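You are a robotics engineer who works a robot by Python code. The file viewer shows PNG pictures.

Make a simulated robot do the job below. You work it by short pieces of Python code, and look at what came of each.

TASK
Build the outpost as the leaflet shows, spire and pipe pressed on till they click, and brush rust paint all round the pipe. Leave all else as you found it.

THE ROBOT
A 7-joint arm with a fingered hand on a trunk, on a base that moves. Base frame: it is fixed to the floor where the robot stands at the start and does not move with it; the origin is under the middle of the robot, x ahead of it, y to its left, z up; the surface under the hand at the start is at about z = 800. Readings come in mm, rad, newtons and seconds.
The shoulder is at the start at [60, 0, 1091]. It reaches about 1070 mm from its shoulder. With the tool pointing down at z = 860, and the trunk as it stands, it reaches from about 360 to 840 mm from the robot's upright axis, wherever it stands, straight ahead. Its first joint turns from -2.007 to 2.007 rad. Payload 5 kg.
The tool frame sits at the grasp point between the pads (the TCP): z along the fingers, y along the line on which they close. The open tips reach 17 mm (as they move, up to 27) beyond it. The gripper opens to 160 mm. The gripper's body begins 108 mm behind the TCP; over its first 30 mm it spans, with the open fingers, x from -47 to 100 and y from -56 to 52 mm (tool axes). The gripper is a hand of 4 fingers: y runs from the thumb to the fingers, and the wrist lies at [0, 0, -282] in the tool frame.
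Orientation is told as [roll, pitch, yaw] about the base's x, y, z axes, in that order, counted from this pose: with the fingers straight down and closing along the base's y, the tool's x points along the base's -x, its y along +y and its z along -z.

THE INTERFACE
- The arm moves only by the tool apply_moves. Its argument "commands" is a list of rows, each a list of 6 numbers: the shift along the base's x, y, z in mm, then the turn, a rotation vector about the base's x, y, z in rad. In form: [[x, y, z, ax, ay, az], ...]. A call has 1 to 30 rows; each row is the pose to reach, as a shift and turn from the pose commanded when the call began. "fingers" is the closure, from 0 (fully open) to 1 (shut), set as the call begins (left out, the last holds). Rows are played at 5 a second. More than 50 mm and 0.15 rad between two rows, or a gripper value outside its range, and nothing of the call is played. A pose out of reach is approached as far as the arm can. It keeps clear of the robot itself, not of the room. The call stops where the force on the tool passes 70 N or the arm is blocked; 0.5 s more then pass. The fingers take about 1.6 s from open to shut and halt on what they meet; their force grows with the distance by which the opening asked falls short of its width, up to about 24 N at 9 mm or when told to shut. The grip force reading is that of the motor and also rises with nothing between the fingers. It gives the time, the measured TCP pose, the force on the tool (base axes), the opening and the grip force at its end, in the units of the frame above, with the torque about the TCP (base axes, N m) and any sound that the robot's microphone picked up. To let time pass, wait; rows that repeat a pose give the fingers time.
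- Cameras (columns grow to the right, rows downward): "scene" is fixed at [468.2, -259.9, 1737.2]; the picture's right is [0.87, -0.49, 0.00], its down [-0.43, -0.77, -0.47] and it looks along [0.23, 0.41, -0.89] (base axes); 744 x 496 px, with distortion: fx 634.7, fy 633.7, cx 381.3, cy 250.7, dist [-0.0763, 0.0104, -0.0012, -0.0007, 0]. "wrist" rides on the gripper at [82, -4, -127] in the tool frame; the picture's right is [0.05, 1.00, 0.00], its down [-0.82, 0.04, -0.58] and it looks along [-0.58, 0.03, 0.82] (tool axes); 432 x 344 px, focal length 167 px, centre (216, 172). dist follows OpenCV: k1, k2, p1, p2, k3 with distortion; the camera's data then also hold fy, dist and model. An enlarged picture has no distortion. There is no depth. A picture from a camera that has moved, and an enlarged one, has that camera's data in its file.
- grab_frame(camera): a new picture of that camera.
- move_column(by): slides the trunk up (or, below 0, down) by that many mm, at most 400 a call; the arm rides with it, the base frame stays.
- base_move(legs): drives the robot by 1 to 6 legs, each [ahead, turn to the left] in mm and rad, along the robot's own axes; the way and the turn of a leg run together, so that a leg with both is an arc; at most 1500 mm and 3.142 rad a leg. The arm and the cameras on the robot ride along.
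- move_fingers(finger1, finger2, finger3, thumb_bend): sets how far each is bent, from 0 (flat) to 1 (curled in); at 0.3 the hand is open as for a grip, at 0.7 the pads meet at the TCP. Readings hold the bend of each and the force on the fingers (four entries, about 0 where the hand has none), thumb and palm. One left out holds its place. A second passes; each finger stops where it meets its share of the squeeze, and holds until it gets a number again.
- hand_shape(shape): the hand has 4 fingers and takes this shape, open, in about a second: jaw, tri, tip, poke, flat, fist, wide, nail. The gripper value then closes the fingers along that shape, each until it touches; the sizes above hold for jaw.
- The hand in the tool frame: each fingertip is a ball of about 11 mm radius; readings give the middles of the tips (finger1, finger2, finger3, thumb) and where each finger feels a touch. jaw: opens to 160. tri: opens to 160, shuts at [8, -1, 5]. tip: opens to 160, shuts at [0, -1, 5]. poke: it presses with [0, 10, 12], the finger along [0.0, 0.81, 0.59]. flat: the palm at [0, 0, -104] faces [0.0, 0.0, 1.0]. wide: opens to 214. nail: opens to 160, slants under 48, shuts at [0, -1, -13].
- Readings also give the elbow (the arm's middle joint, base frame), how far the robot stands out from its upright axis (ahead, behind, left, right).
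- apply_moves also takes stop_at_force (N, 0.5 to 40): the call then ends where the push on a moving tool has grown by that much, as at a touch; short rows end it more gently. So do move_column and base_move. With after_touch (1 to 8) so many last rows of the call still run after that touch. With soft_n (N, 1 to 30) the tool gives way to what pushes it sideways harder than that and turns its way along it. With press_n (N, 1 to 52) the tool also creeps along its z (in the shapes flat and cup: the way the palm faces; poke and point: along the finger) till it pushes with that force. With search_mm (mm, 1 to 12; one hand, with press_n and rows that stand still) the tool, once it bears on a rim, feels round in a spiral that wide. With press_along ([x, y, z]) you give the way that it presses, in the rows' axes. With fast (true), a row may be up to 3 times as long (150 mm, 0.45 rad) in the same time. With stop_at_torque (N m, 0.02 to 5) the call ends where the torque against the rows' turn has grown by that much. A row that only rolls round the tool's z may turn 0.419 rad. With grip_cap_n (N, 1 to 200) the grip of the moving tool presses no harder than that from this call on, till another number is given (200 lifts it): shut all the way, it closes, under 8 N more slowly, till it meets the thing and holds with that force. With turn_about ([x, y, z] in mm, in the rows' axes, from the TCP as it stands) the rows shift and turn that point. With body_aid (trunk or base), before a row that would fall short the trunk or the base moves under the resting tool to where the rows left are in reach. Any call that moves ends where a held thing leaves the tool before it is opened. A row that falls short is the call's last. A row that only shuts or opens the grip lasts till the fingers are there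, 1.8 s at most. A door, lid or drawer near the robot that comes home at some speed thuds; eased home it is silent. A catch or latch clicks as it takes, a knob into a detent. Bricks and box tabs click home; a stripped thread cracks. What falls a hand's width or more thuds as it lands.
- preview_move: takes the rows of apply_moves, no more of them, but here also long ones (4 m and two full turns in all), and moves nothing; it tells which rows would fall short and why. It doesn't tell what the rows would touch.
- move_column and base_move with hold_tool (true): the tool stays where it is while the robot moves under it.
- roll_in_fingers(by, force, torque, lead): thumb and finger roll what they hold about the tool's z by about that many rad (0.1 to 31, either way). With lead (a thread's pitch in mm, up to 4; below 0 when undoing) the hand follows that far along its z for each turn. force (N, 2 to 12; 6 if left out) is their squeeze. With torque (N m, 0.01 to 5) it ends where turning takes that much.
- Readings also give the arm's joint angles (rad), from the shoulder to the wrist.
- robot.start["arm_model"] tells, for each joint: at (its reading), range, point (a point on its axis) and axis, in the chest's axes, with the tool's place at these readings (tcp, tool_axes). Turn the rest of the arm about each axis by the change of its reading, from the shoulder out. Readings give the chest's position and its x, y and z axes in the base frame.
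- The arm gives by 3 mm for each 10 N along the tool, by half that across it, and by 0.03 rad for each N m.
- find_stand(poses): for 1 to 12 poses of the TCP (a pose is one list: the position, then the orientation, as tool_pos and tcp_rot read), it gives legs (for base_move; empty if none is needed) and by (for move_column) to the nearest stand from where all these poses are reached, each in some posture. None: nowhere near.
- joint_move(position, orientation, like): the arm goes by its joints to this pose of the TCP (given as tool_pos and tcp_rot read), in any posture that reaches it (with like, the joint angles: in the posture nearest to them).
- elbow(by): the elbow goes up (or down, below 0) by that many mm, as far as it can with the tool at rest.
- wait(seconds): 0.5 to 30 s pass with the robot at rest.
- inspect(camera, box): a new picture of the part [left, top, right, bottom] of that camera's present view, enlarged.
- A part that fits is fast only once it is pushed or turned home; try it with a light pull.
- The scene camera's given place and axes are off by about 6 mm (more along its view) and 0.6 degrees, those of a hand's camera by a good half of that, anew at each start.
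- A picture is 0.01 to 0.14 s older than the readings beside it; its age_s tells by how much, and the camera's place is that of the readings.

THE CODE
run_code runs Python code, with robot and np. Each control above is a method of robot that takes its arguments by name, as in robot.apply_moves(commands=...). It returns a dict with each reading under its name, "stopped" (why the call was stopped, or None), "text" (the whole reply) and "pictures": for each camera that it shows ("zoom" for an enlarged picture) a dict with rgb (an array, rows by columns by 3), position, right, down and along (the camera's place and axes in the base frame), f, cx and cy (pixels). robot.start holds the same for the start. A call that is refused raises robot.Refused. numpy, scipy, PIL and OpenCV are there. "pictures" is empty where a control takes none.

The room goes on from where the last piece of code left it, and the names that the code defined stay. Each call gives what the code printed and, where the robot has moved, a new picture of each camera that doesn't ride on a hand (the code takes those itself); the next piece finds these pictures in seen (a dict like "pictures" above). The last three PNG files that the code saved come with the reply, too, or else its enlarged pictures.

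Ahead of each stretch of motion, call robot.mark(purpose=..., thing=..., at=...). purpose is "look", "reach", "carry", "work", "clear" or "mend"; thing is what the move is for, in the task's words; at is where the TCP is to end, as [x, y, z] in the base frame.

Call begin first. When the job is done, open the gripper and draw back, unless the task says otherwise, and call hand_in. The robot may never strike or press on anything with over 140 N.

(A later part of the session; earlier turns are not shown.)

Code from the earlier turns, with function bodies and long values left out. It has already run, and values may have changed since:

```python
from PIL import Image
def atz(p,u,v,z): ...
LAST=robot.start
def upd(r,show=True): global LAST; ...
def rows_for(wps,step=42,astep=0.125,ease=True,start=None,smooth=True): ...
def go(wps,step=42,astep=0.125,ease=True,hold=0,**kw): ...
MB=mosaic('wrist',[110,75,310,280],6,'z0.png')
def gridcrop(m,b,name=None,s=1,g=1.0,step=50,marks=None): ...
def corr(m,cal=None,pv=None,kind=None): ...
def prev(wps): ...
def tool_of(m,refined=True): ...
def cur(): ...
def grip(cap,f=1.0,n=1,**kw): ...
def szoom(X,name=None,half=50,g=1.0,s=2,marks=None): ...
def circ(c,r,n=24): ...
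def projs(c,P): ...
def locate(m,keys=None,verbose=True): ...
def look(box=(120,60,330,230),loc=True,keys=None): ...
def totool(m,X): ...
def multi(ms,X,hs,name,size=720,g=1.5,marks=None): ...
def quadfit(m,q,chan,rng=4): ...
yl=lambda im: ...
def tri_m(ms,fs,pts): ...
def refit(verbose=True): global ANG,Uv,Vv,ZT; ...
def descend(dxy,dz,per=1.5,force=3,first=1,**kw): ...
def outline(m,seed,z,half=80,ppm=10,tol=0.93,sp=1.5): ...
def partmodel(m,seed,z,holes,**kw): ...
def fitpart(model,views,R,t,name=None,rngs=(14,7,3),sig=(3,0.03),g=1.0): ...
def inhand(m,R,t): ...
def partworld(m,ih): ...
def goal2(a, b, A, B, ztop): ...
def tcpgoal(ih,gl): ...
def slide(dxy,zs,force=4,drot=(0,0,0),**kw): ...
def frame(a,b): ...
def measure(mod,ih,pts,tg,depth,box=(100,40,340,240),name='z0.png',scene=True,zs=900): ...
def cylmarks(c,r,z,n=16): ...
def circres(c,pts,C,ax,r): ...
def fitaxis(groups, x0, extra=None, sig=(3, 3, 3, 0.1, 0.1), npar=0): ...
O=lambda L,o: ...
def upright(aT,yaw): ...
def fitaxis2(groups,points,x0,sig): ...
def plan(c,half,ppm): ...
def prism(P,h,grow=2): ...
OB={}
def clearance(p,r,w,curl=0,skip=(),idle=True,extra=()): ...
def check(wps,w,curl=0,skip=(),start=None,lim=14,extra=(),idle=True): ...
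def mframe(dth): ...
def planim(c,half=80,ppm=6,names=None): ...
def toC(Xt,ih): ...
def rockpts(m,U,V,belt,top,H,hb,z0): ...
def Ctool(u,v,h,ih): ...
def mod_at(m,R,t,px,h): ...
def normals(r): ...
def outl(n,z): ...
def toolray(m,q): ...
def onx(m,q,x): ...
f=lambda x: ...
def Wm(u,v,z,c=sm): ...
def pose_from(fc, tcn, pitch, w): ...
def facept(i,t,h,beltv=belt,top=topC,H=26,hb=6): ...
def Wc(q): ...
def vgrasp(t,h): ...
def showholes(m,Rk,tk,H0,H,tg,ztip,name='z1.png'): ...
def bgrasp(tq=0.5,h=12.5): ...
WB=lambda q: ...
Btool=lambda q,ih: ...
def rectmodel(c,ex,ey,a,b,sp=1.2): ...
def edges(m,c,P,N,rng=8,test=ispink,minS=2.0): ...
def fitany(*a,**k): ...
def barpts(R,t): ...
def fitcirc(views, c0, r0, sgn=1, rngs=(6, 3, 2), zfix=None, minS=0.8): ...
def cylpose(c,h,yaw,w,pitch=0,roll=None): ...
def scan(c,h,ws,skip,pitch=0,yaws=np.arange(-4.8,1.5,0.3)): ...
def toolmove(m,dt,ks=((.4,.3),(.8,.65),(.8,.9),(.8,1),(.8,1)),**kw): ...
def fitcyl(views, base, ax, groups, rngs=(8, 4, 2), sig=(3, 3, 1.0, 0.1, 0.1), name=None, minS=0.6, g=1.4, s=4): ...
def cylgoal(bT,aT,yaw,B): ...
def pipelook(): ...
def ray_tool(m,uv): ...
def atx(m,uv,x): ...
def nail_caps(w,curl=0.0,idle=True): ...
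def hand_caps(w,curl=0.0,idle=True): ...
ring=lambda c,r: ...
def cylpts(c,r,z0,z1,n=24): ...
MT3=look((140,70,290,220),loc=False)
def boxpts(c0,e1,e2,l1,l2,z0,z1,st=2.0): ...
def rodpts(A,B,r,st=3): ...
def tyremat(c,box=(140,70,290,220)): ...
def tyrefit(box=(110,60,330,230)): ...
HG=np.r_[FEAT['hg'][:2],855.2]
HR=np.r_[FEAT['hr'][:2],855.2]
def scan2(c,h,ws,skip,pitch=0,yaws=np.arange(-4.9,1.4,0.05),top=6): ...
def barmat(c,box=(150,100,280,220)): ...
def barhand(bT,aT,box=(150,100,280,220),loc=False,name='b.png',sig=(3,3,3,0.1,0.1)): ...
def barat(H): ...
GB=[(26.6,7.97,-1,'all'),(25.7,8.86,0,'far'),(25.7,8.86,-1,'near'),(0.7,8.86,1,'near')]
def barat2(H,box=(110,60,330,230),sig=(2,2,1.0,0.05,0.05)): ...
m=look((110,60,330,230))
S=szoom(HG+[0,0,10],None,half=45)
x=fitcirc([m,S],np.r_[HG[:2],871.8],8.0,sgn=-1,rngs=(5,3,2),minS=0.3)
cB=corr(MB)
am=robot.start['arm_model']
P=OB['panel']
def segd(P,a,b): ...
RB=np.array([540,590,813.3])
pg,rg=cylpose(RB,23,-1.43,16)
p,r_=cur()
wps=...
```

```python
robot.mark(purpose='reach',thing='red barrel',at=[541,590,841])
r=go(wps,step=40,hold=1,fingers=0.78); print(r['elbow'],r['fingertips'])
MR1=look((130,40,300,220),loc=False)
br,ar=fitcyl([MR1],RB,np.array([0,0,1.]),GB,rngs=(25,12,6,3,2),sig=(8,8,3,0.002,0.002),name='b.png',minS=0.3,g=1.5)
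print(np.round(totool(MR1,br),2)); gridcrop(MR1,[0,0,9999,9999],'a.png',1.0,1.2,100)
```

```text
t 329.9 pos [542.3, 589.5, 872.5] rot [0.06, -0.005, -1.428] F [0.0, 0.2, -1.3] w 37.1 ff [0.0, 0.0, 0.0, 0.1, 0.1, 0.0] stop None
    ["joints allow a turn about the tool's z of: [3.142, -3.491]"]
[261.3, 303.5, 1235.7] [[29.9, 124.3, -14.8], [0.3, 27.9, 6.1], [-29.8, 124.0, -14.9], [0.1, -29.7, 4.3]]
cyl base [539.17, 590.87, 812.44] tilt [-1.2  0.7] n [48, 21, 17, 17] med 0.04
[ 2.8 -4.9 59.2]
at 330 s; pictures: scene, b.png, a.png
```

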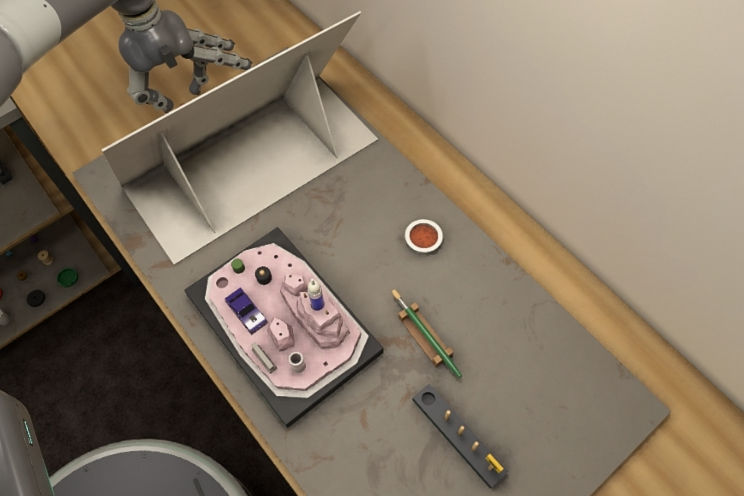

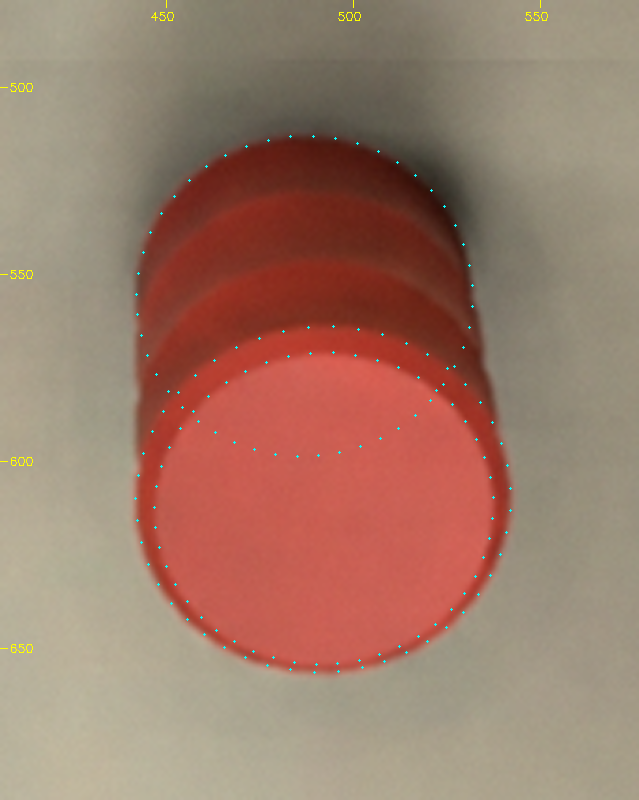

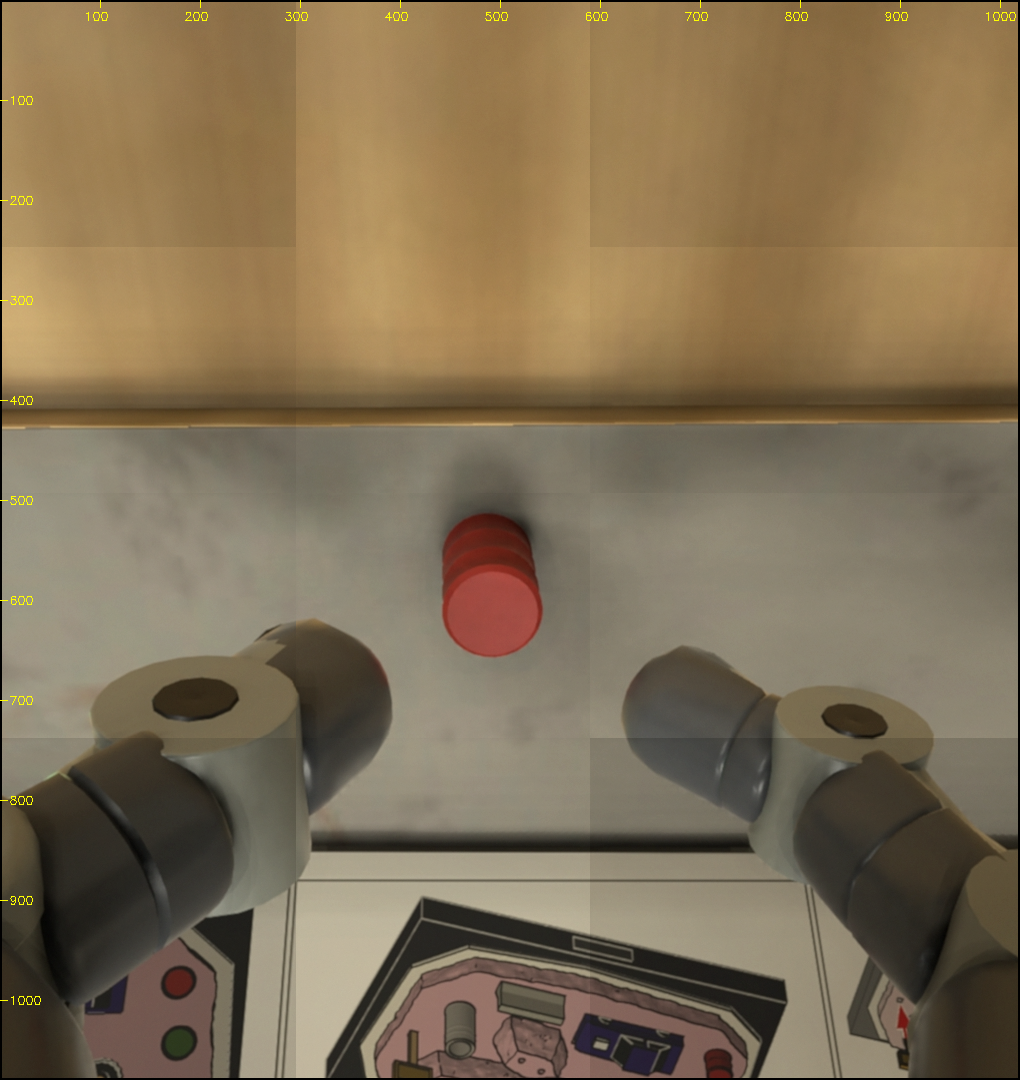

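```python
MLF=look((120,190,330,330),loc=False); Image.fromarray(MLF['rgb'][::-1,::-1]).save('c.png')
p,R=tool_of(MR1); d=br-R@np.array([-0.3,-1.3,28.4])-p; print(d)
rows=[[float(x) for x in np.r_[d[:2]*k,d[2]*q,0,0,0]] for k,q in((.4,.25),(.7,.55),(.8,.8),(.8,.95),(.8,1),(.8,1))]
r=upd(robot.apply_moves(commands=rows,stop_at_force=3)); print(r['fingertips'])
m,bw,aw,bT,aT=barhand(np.array([-0.3,-1.3,28.4]),np.array([0,0.058,-1]),sig=(3,3,3,0.003,0.003))
```

```text
[ -2.1   2.8 -31. ]
t 331.9 pos [539.7, 593.4, 840.0] rot [0.062, -0.002, -1.427] F [0.4, 0.1, -0.3] w 37.1 ff [0.1, 0.0, 0.0, 0.0, 0.1, 0.0] stop None
    ["joints allow a turn about the tool's z of: [2.967, -3.491]"]
[[29.9, 124.3, -14.8], [0.3, 27.9, 6.1], [-29.8, 124.0, -14.9], [0.1, -29.7, 4.3]]
cyl base [539.02, 591.23, 812.91] tilt [-3.4 -0.1] n [47, 21, 17, 17] med 0.04
in tool [-0.83, -2.42, 28.14] [0.001, 0.058, -0.998]
at 332 s; pictures: scene, c.png, b.png
```

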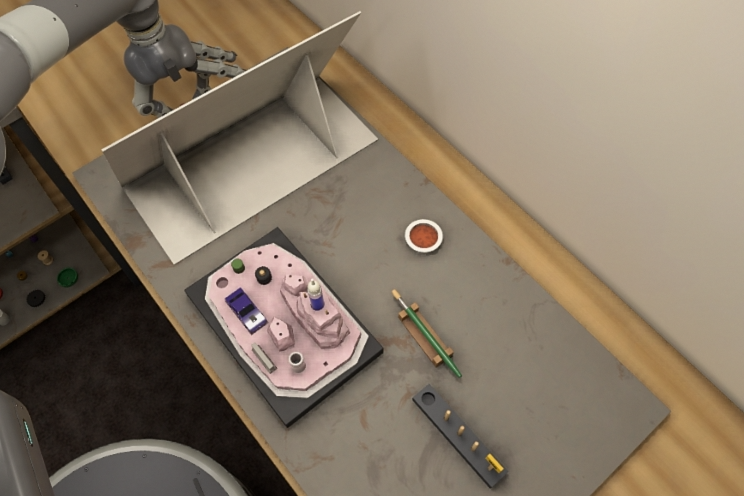

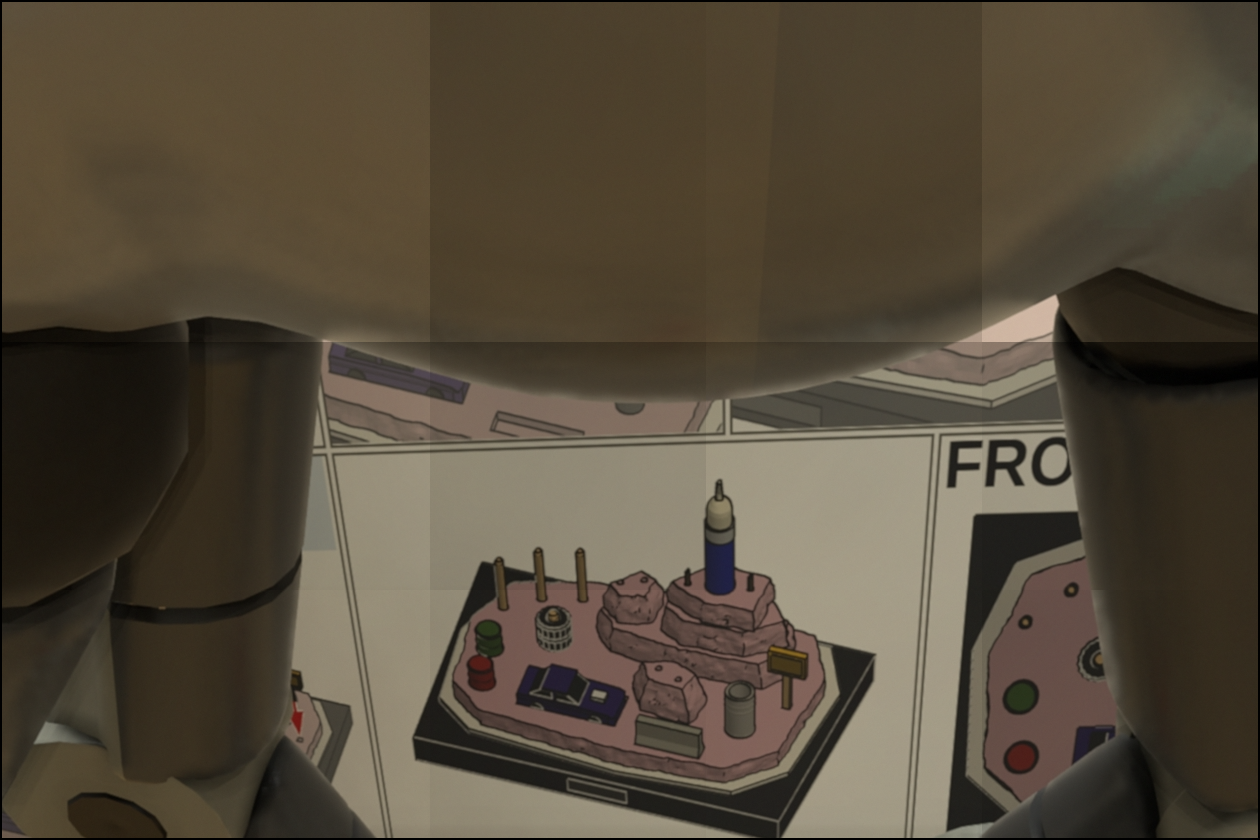

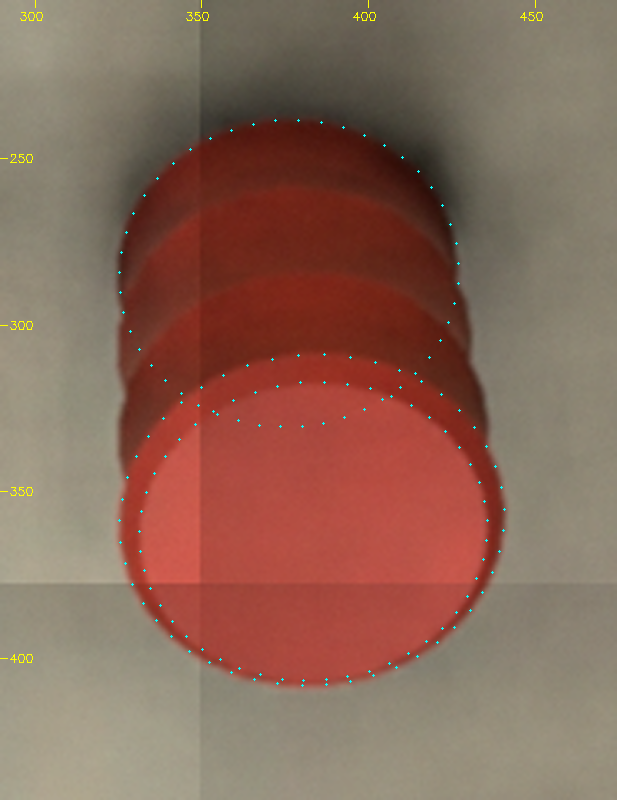

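```python
r=grip(6); normals(r)
assert r['width']>11
robot.mark(purpose='carry',thing='red barrel',at=[463,214,877])
r=upd(robot.apply_moves(commands=[[0,0,3,0,0,0],[0,0,10,0,0,0],[0,0,18,0,0,0]])); normals(r); print(r['fingertips'])
m,bw,aw,bT,aT=barhand(np.array([-0.8,-1.5,28.2]),np.array([0,0.058,-1]))
out=[]
for yaw in np.arange(-4.9,1.4,0.05):
    p,rp=cylgoal(bT,aT,yaw,HR-[0,0,6]); cl={}
    for w,cu in ((17,1.65),(17,1.0),(23,0)):
        for n,v in clearance(p,rp,w,cu,skip=('red','base','plinth','post1','post2','post3','sign','rack','dish','brush','rest','wall')).items():
            if n not in cl or v[0]<cl[n][0]: cl[n]=v
    s=sorted(cl.items(),key=lambda kv:kv[1][0])[:3]; out.append((s[0][1][0],yaw,[(n,round(float(v[0]),1),v[1]) for n,v in s]))
for o in out:
    if o[0]>1.5: print('%.2f'%o[1],o[2])
print(OB['car'][:,2].min(),np.unique(np.round(OB['car'][:,2],1)))
```

```text
t 333.8 pos [539.8, 593.3, 839.8] rot [0.062, -0.002, -1.427] F [0.4, -0.2, 0.2] w 15.7 ff [0.0, 4.9, 0.1, 0.1, 4.9, 0.0] stop None
    ['mean force: [-0.05, 0.02, 0.19]', 'touch: [-, [0.1, 7.1, 5.2], -, [-1.8, -10.1, 3.4]]', "joints allow a turn about the tool's z of: [2.967, -3.491]"]
   grip 6.0 [[30.1, 112.9, -5.2], [0.7, 16.9, 6.1], [-29.5, 112.2, -5.4], [0.4, -20.1, 3.6]] [0.12, 0.67, 0.12, 0.66]
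  tip 1 len 9.9 side -4 down -5
  tip 3 len 10.2 side -12 down -1
t 334.9 pos [540.2, 591.9, 857.9] rot [0.062, -0.002, -1.427] F [0.5, 0.2, -0.2] w 15.8 ff [0.0, 5.0, 0.0, 0.1, 5.0, 0.1] stop None
    ['touch: [-, [0.6, 8.6, 5.6], -, [-1.9, -9.2, 3.9]]', "joints allow a turn about the tool's z of: [3.142, -3.491]"]
  tip 1 len 8.3 side -1 down -3
  tip 3 len 11.1 side -12 down 2
[[30.0, 98.2, 2.3], [0.7, 16.9, 6.1], [-30.0, 96.2, 4.0], [0.4, -20.1, 3.6]]
cyl base [540.46, 591.51, 830.19] tilt [-4.2  1.3] n [41, 21, 15, 17] med 0.04
in tool [-0.98, -2.25, 27.9] [0.001, 0.059, -0.998]
-3.60 [('green', 2.4, 'thtip'), ('car', 4.3, 'f2tip'), ('barrier', 13.0, 'idle30')]
-3.55 [('green', 3.5, 'thtip'), ('car', 4.0, 'f2tip'), ('barrier', 8.7, 'idle30')]
-3.50 [('car', 3.5, 'f2tip'), ('green', 4.6, 'thtip'), ('barrier', 5.2, 'idle30')]
-3.45 [('car', 3.1, 'f2tip'), ('barrier', 3.2, 'idle30'), ('green', 5.6, 'thtip')]
-3.40 [('barrier', 2.6, 'idle30'), ('car', 2.8, 'f2tip'), ('green', 6.6, 'thtip')]
-3.35 [('barrier', 2.6, 'idle30'), ('car', 2.6, 'f2tip'), ('green', 7.6, 'thtip')]
-3.30 [('car', 2.5, 'f2tip'), ('barrier', 4.7, 'idle30'), ('rockC', 5.8, 'idle30')]
-3.25 [('car', 2.2, 'f2tip'), ('rockC', 2.5, 'idle30'), ('barrier', 8.4, 'idle30')]
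-2.85 [('slab', 1.7, 'idle30'), ('car', 1.9, 'f2tip'), ('barrier', 2.7, 'idle-30')]
-0.65 [('green', 1.7, 'f2tip'), ('car', 5.4, 'thtip'), ('gussets', 30.7, 'idle30')]
-0.60 [('green', 2.8, 'f2tip'), ('car', 4.5, 'thtip'), ('gussets', 26.5, 'idle30')]
-0.55 [('car', 3.7, 'thtip'), ('green', 3.9, 'f2tip'), ('gussets', 21.6, 'idle30')]
-0.50 [('car', 3.0, 'thtip'), ('green', 5.0, 'f2tip'), ('gussets', 17.2, 'idle30')]
-0.45 [('car', 2.3, 'thtip'), ('green', 6.1, 'f2tip'), ('gussets', 14.0, 'idle30')]
-0.40 [('car', 1.7, 'thtip'), ('green', 7.2, 'f2tip'), ('gussets', 12.3, 'idle30')]
0.85 [('car', 1.7, 'thtip'), ('green', 8.8, 'thtip'), ('tyre2', 14.5, 'thmid')]
0.90 [('car', 2.3, 'thtip'), ('green', 7.8, 'thtip'), ('tyre2', 13.7, 'thmid')]
0.95 [('car', 2.8, 'thtip'), ('green', 6.8, 'thtip'), ('tyre2', 13.0, 'thmid')]
1.00 [('car', 3.4, 'thtip'), ('green', 5.7, 'thtip'), ('tyre2', 12.4, 'thmid')]
1.05 [('car', 4.0, 'thtip'), ('green', 4.5, 'thtip'), ('tyre2', 11.9, 'thmid')]
1.10 [('green', 3.4, 'thtip'), ('car', 4.7, 'thtip'), ('tyre2', 11.6, 'thmid')]
1.15 [('green', 2.2, 'thtip'), ('car', 5.5, 'thtip'), ('tyre2', 11.4, 'thmid')]
855.0 [855.  862.  862.3 865.5 866.2 870.4]
at 335 s; pictures: scene, b.png
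```

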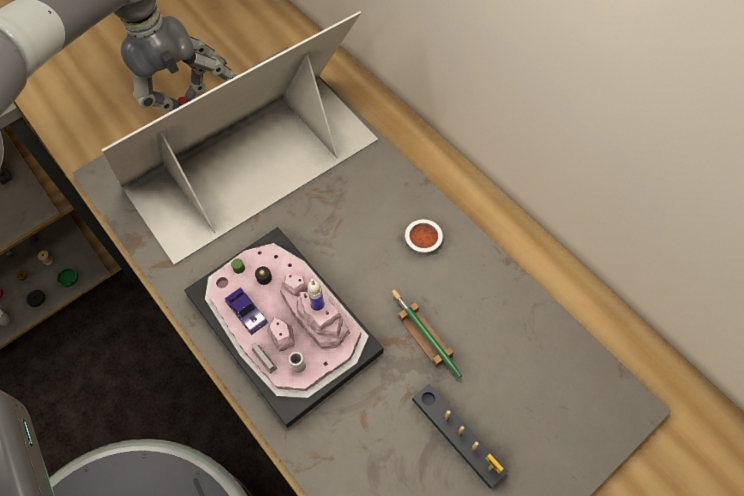

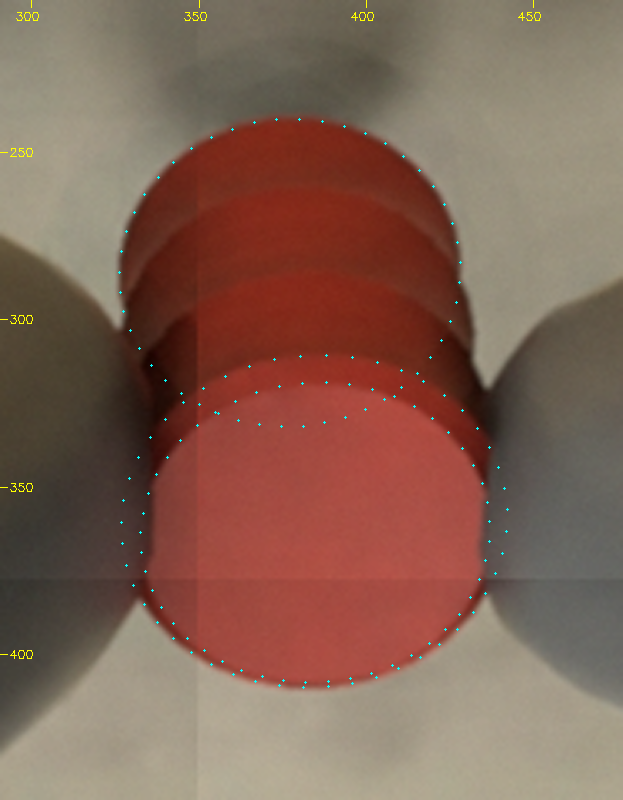

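```python
pg,rg=cylgoal(bT,aT,-0.55,HR+[0,0,8]); p,r_=cur(); r0=(0.058,0,-1.43)
wps=[(p+[0,-3,55],r0),((525,545,1025),r0),((505,455,1110),r0),((490,375,1118),r0),((478,290,1090),r0),((467,225,1000),(0.058,0,-1.05)),((464,213,940),(0.058,0,-0.65)),(pg+[0,0,20],rg),(pg,rg)]
ex=[('barrel',bT+aT*9,bT+aT*20,11)]
check(wps,17,1.65,skip=('red',),lim=40,extra=ex); print(prev(wps)); print(len(rows_for(wps,38)))
```

```text
clear: {'base': (6.1, 'barrel', [463, 215, 891]), 'green': (10.4, 'f2tip', [463, 215, 891]), 'car': (13.9, 'thnail', [463, 215, 891]), 'plinth': (25.1, 'barrel', [463, 215, 891]), 'gussets': (32.8, 'idle30', [463, 215, 891]), 'panel': (36.5, 'barrel', [493, 393, 1116])}
every row is in reach
22
at 335 s; pictures: scene
```

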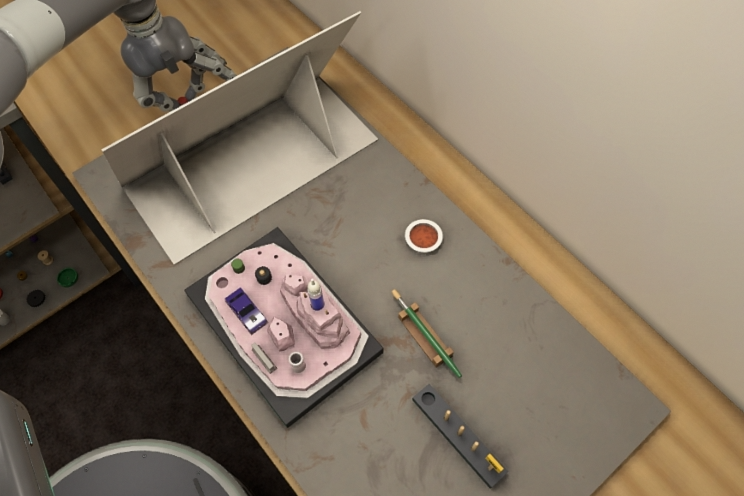

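```python
rows=rows_for(wps,38); last=np.array(rows[-1]); pr=np.array(rows[-2]); rows=rows[:-1]+[list(pr+(last-pr)*0.65),list(last),list(last)]
r=upd(robot.apply_moves(commands=[[float(x) for x in w] for w in rows])); normals(r)
assert r['stopped'] is None
def barat(H,sig=(2,2,1.0,0.05,0.05)):
    m,bw,aw,b_,a_=barhand(bT,aT,(110,60,330,230),True,sig=sig)
    print('err',np.round(H[:2]-bw[:2],2).tolist(),'height',round(bw[2]-855.2,1)); gridcrop(m,[0,0,9999,9999],'a.png',0.9,1.2,100); return m,bw,aw
m,bw,aw=barat(HR)
```

```text
t 340.0 pos [462.4, 214.0, 893.5] rot [0.053, 0.003, -0.554] F [0.1, 0.5, 0.7] w 15.7 ff [0.1, 4.9, 0.0, 0.1, 4.9, 0.0] stop None
    ['touch: [-, [0.1, 9.2, 5.1], -, [-0.8, -9.0, 4.0]]', "joints allow a turn about the tool's z of: [5.76, -2.793]"]
  tip 1 len 7.8 side -4 down -7
  tip 3 len 11.2 side -6 down 2
locate n 65 med 0.24 pv [-0.  -1.3 -0.2] [-0.1  0.1  4.3]
cyl base [461.03, 211.07, 866.25] tilt [3.6 4.6] n [21, 21, 15, 17] med 0.03
in tool [-1.03, -2.17, 27.82] [0.005, 0.06, -0.998]
err [2.18, 2.7] height 11.0
at 340 s; pictures: scene, b.png, a.png
```

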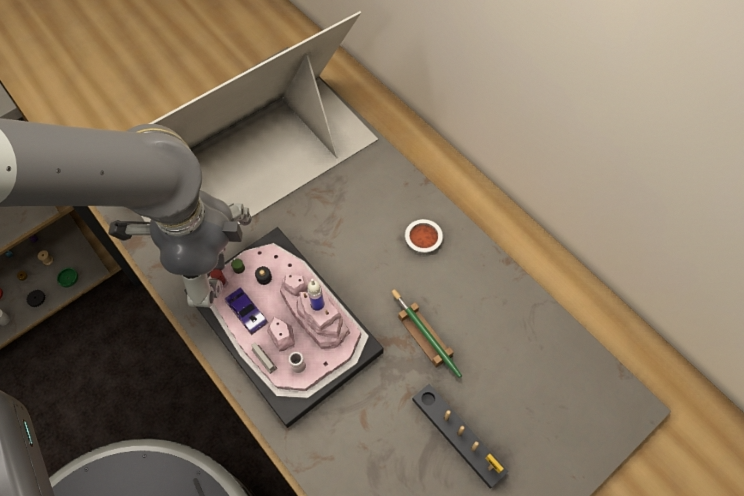

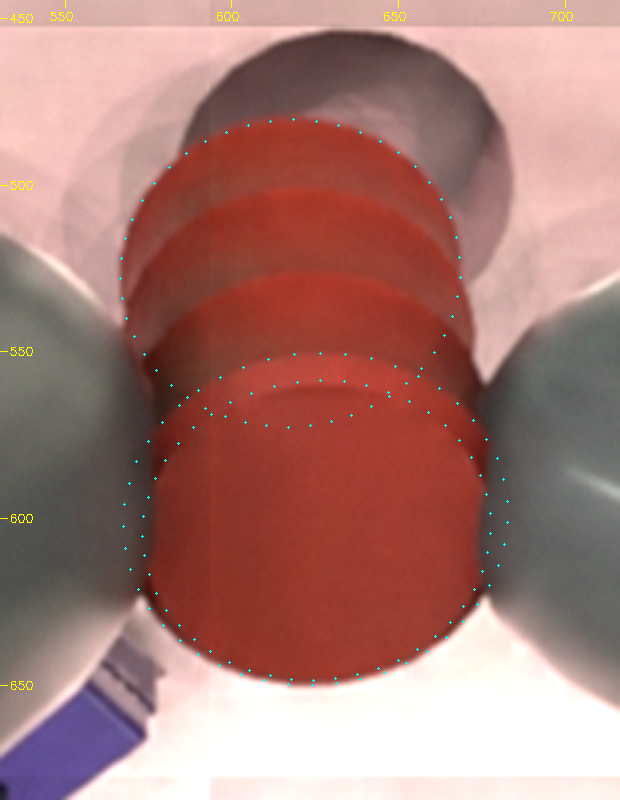

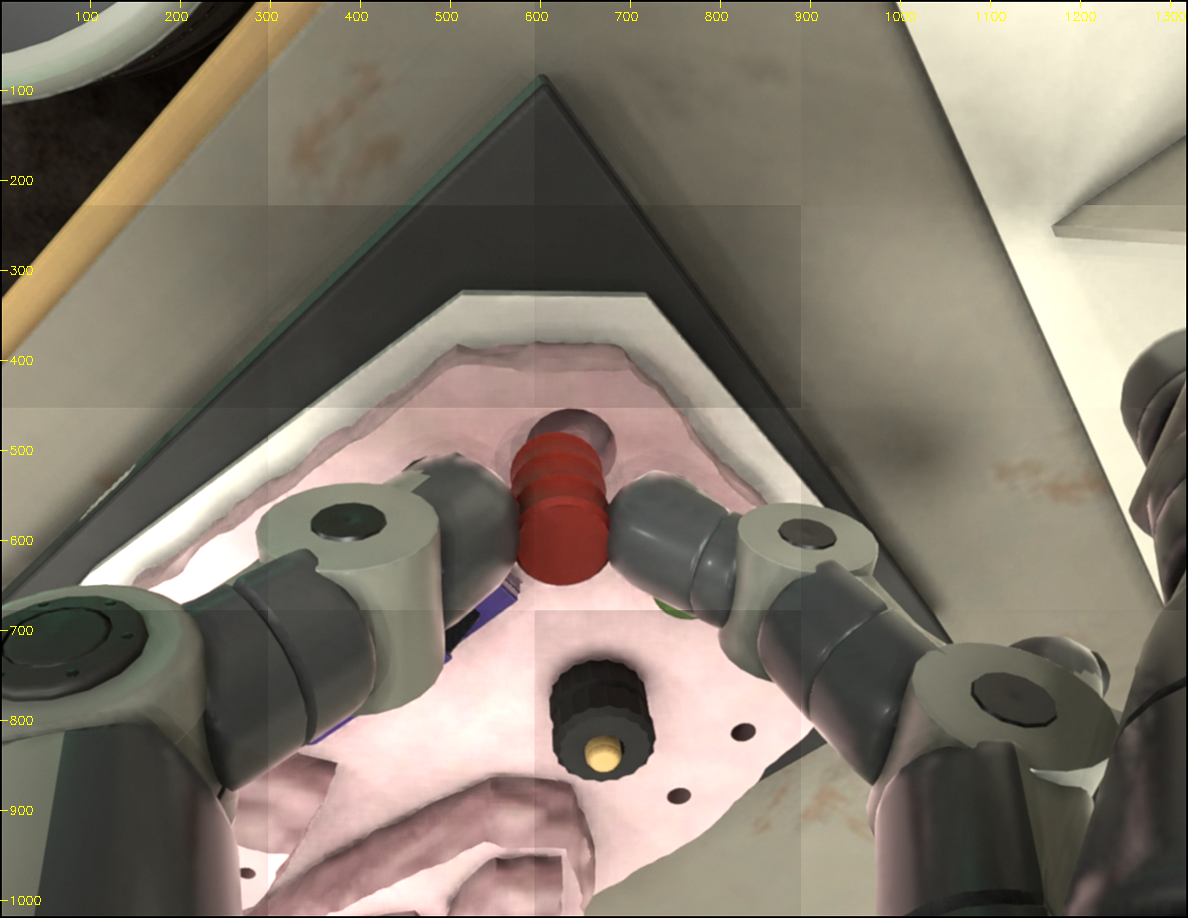

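```python
e=(HR[:2]-bw[:2])*0.65
r=upd(robot.apply_moves(commands=[[float(e[0]*k),float(e[1]*k),-z,0,0,0] for k,z in((.6,2.5),(1,5),(1,7),(1,7.8),(1,7.8))],stop_at_force=3))
m,bw,aw=barat(HR)
S=szoom(HR+[0,0,10],None,half=45); locate(S); p,R=tool_of(m)
b2,a2=fitcyl([m,S],bw,aw,GB,rngs=(6,3,2),sig=(2,2,2,0.05,0.05),name='b.png',minS=0.3,g=1.5); print(np.round(HR-b2,2))
```

```text
t 341.2 pos [463.8, 216.4, 885.4] rot [0.053, 0.003, -0.554] F [0.4, -0.5, -0.2] w 15.7 ff [0.0, 4.9, 0.0, 0.0, 4.8, 0.1] stop None
    ['touch: [-, [0.4, 8.8, 6.0], -, [-0.6, -8.9, 3.9]]', "joints allow a turn about the tool's z of: [5.76, -2.967]"]
locate n 68 med 0.24 pv [ 0.3 -1.4 -0.3] [-0.2  0.3  5.4]
cyl base [459.73, 215.32, 861.41] tilt [ 58.7 -32.7] n [14, 21, 15, 18] med 0.04
in tool [2.71, -2.09, 24.36] [-0.062, 0.056, -0.997]
err [3.49, -1.54] height 6.2
locate n 72 med 0.24 pv [ 0.1  0.  -0.1] [-0.4 -1.9  3.2]
cyl base [459.77, 215.27, 861.27] tilt [ 60.5 -31. ] n [17, 21, 15, 18, 22, 12, 6, 13] med 0.08
[ 3.4 -1.5 -6.1]
at 341 s; pictures: scene, a.png, b.png
```

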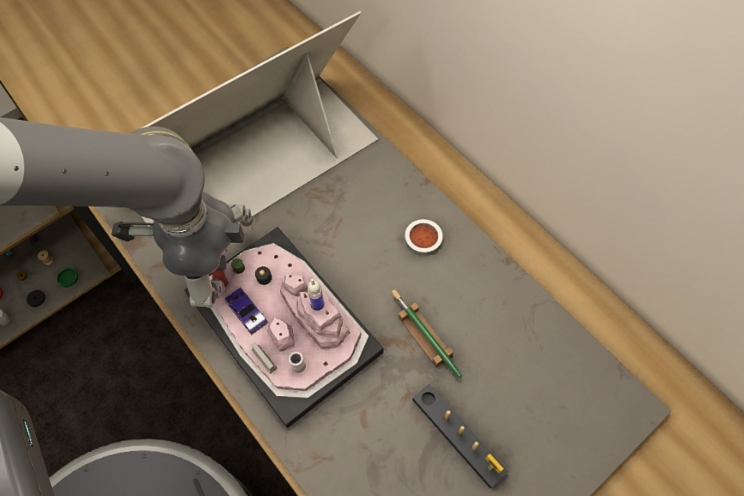

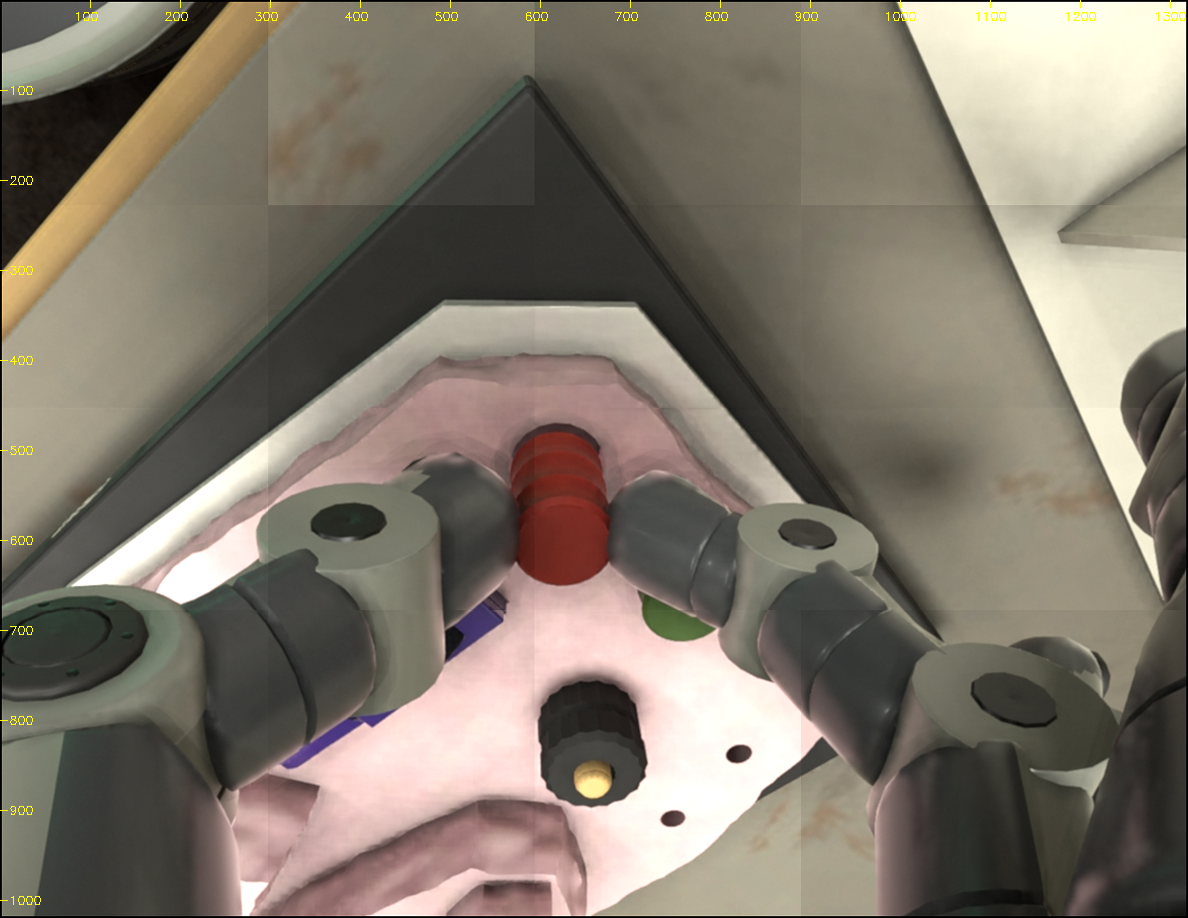

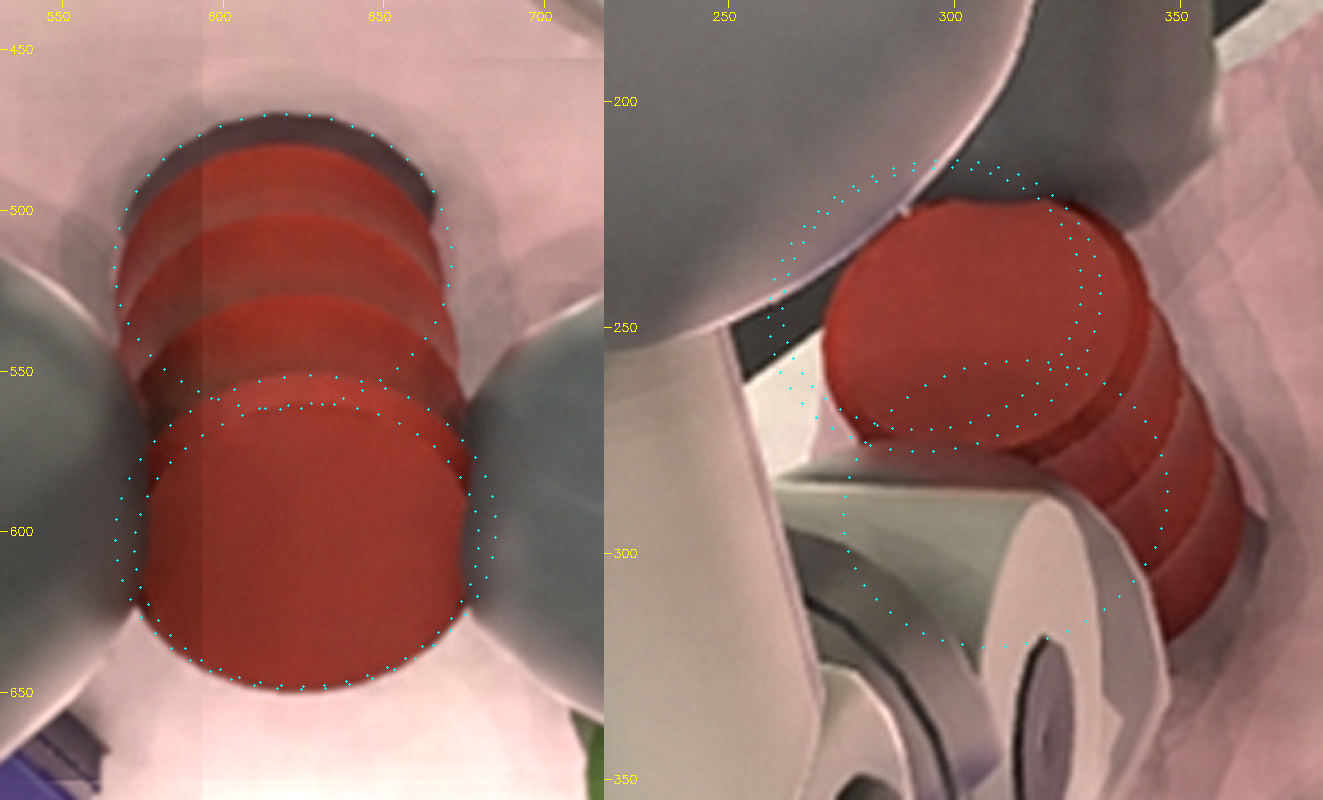

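```python
bT=np.array([-1.03,-2.17,27.82]); aT=np.array([0.005,0.06,-0.998])
print(HR-(p+R@bT))
b2,a2=fitcyl([m,S],p+R@bT,R@aT,GB,rngs=(3,2,1.5),sig=(2,2,2,0.03,0.03),name='b.png',minS=0.3,g=1.5); print(np.round(HR-b2,2).tolist(),np.round(totool(m,b2),2).tolist())
```

```text
[ 0.3  0.3 -2.7]
cyl base [462.96, 213.33, 857.85] tilt [ 7.3 10.5] n [19, 21, 15, 9, 36, 15, 3, 10] med 0.04
[0.25, 0.44, -2.65] [-1.11, -2.28, 27.89]
at 341 s; pictures: b.png
```

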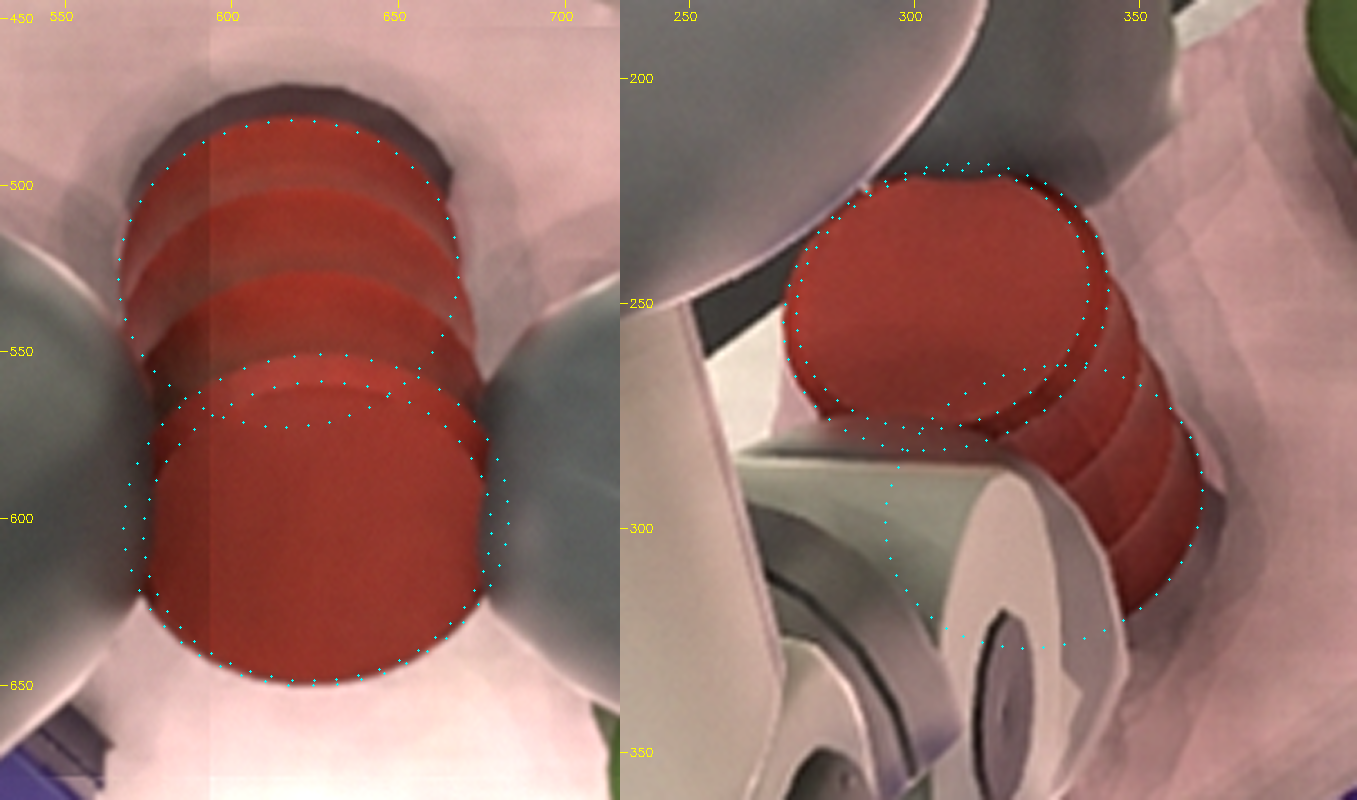

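```python
r=slide((0.1,0.3),[1.5,3,4.5,6,7.5,9],force=2.8)
def barat2(H,box=(110,60,330,230),sig=(1,1,0.5,0.03,0.03)):
    m=look(box); S=szoom(H+[0,0,10],None,half=45); locate(S); p,R=tool_of(m)
    b2,a2=fitcyl([m,S],p+R@bT,R@aT,GB[:3],rngs=(3,2,1.5),sig=sig,name='b.png',minS=0.3,g=1.5)
    print('in tool',np.round(totool(m,b2),2).tolist(),np.round(a2@R,3).tolist(),'err',np.round(H-b2,2).tolist()); return m,b2,a2
m,bw,aw=barat2(HR)
```

```text
t 342.7 pos [464.1, 216.4, 875.6] rot [0.053, 0.003, -0.554] F [0.0, -1.0, -0.4] w 15.7 ff [0.1, 5.1, 0.0, 0.0, 5.0, 0.0] stop None
    ['touch: [-, [-0.4, 8.9, 4.6], -, [-0.4, -8.4, 4.1]]', "joints allow a turn about the tool's z of: [5.585, -2.967]"]
locate n 72 med 0.2 pv [ 0.3 -0.1  0.2] [ 0.3 -0.3  4.9]
locate n 68 med 0.23 pv [ 0.1  0.1 -0.2] [-0.3 -1.4  2.3]
cyl base [463.46, 213.77, 848.85] tilt [ 0.8 17.9] n [17, 21, 15, 38, 18, 0] med 0.05
in tool [-1.32, -2.37, 27.84] [0.013, 0.07, -0.997] err [-0.25, -0.0, 6.35]
at 343 s; pictures: scene, b.png
```

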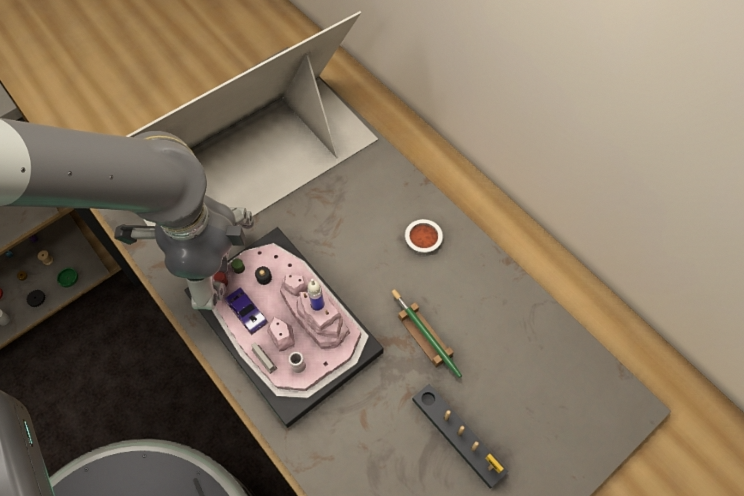

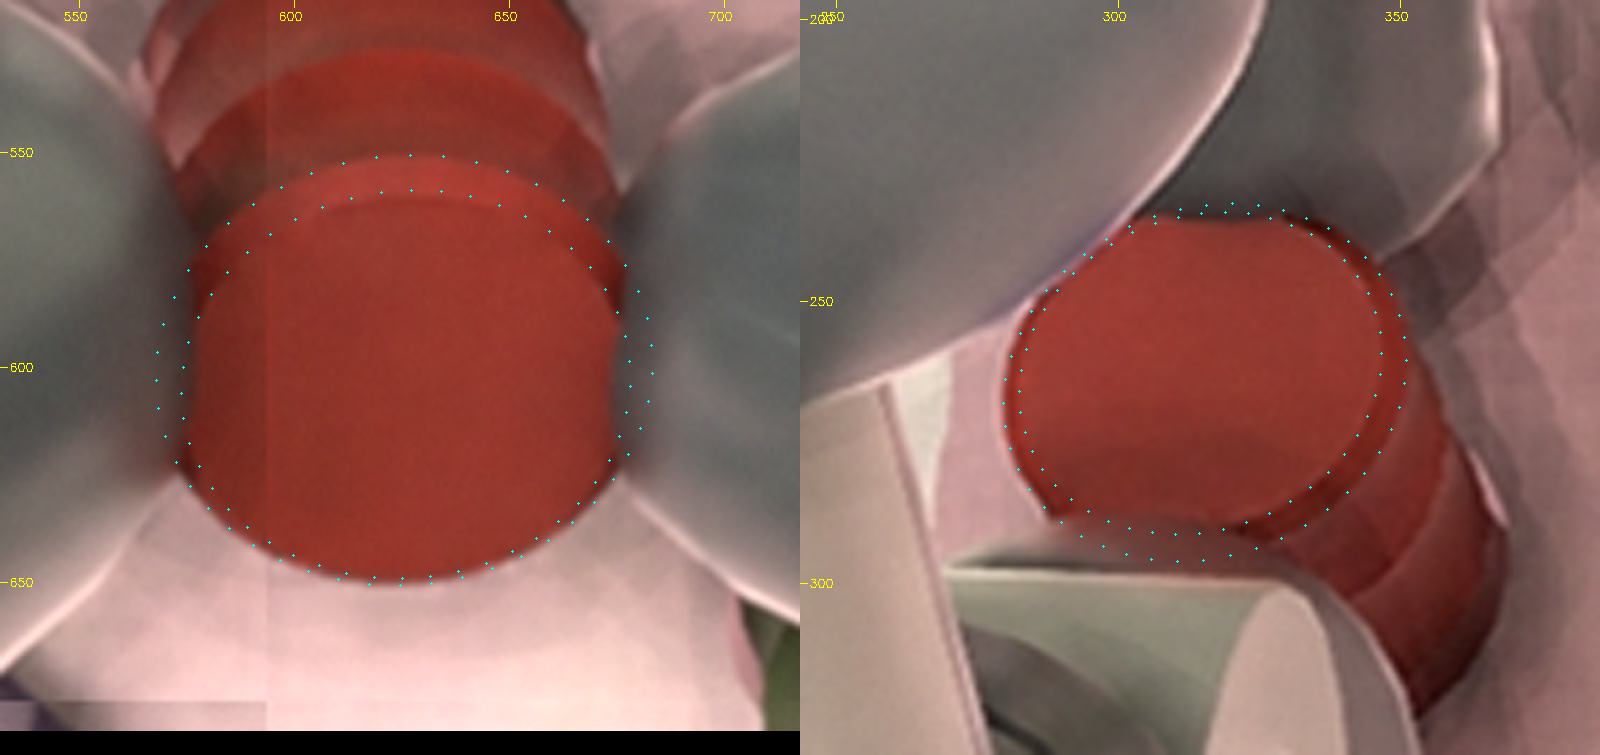

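```python
robot.mark(purpose='clear',thing='red barrel',at=[464,216,910])
r=upd(robot.apply_moves(commands=[[0,0,0,0,0,0]],fingers=0.86)); print(r['fingertips'])
m=look((110,60,330,230)); S=szoom(HR+[0,0,10],None,half=45); locate(S)
x=fitcirc([m,S],np.r_[HR[:2],871.3],8.0,sgn=-1,rngs=(5,3,2),minS=0.3)
gridcrop(m,[450,400,850,750],'a.png',2,1.2,100,marks=projs(corr(m),circ(x[:3],x[3],16)[0]))
SR=szoom([667,-175,850],None,half=48); gridcrop(SR,[0,0,9999,9999],'b.png',1.7,1.3,50)
gridcrop(MT3,[100,0,500,200],'c.png',2.5,1.2,50)
```

```text
t 344.0 pos [464.1, 216.3, 876.0] rot [0.053, 0.003, -0.554] F [0.9, 0.9, 0.1] w 21.8 ff [0.0, 0.0, 0.0, 0.0, 0.0, 0.0] stop None
    ['mean force: [0.04, 0.02, -0.03]', "joints allow a turn about the tool's z of: [5.585, -2.967]"]
[[30.7, 117.6, -9.3], [-0.1, 21.3, 7.4], [-29.6, 119.4, -9.7], [-0.1, -22.5, 3.4]]
locate n 86 med 0.18 pv [ 0.3 -0.1  0.2] [ 0.4 -0.   4.8]
locate n 70 med 0.24 pv [ 0.1  0.1 -0.2] [-0.4 -1.6  2.7]
circle [463.23, 214.18, 870.92, 7.84] n [31, 46] med 0.07
at 344 s; pictures: scene, a.png, b.png, c.png
```

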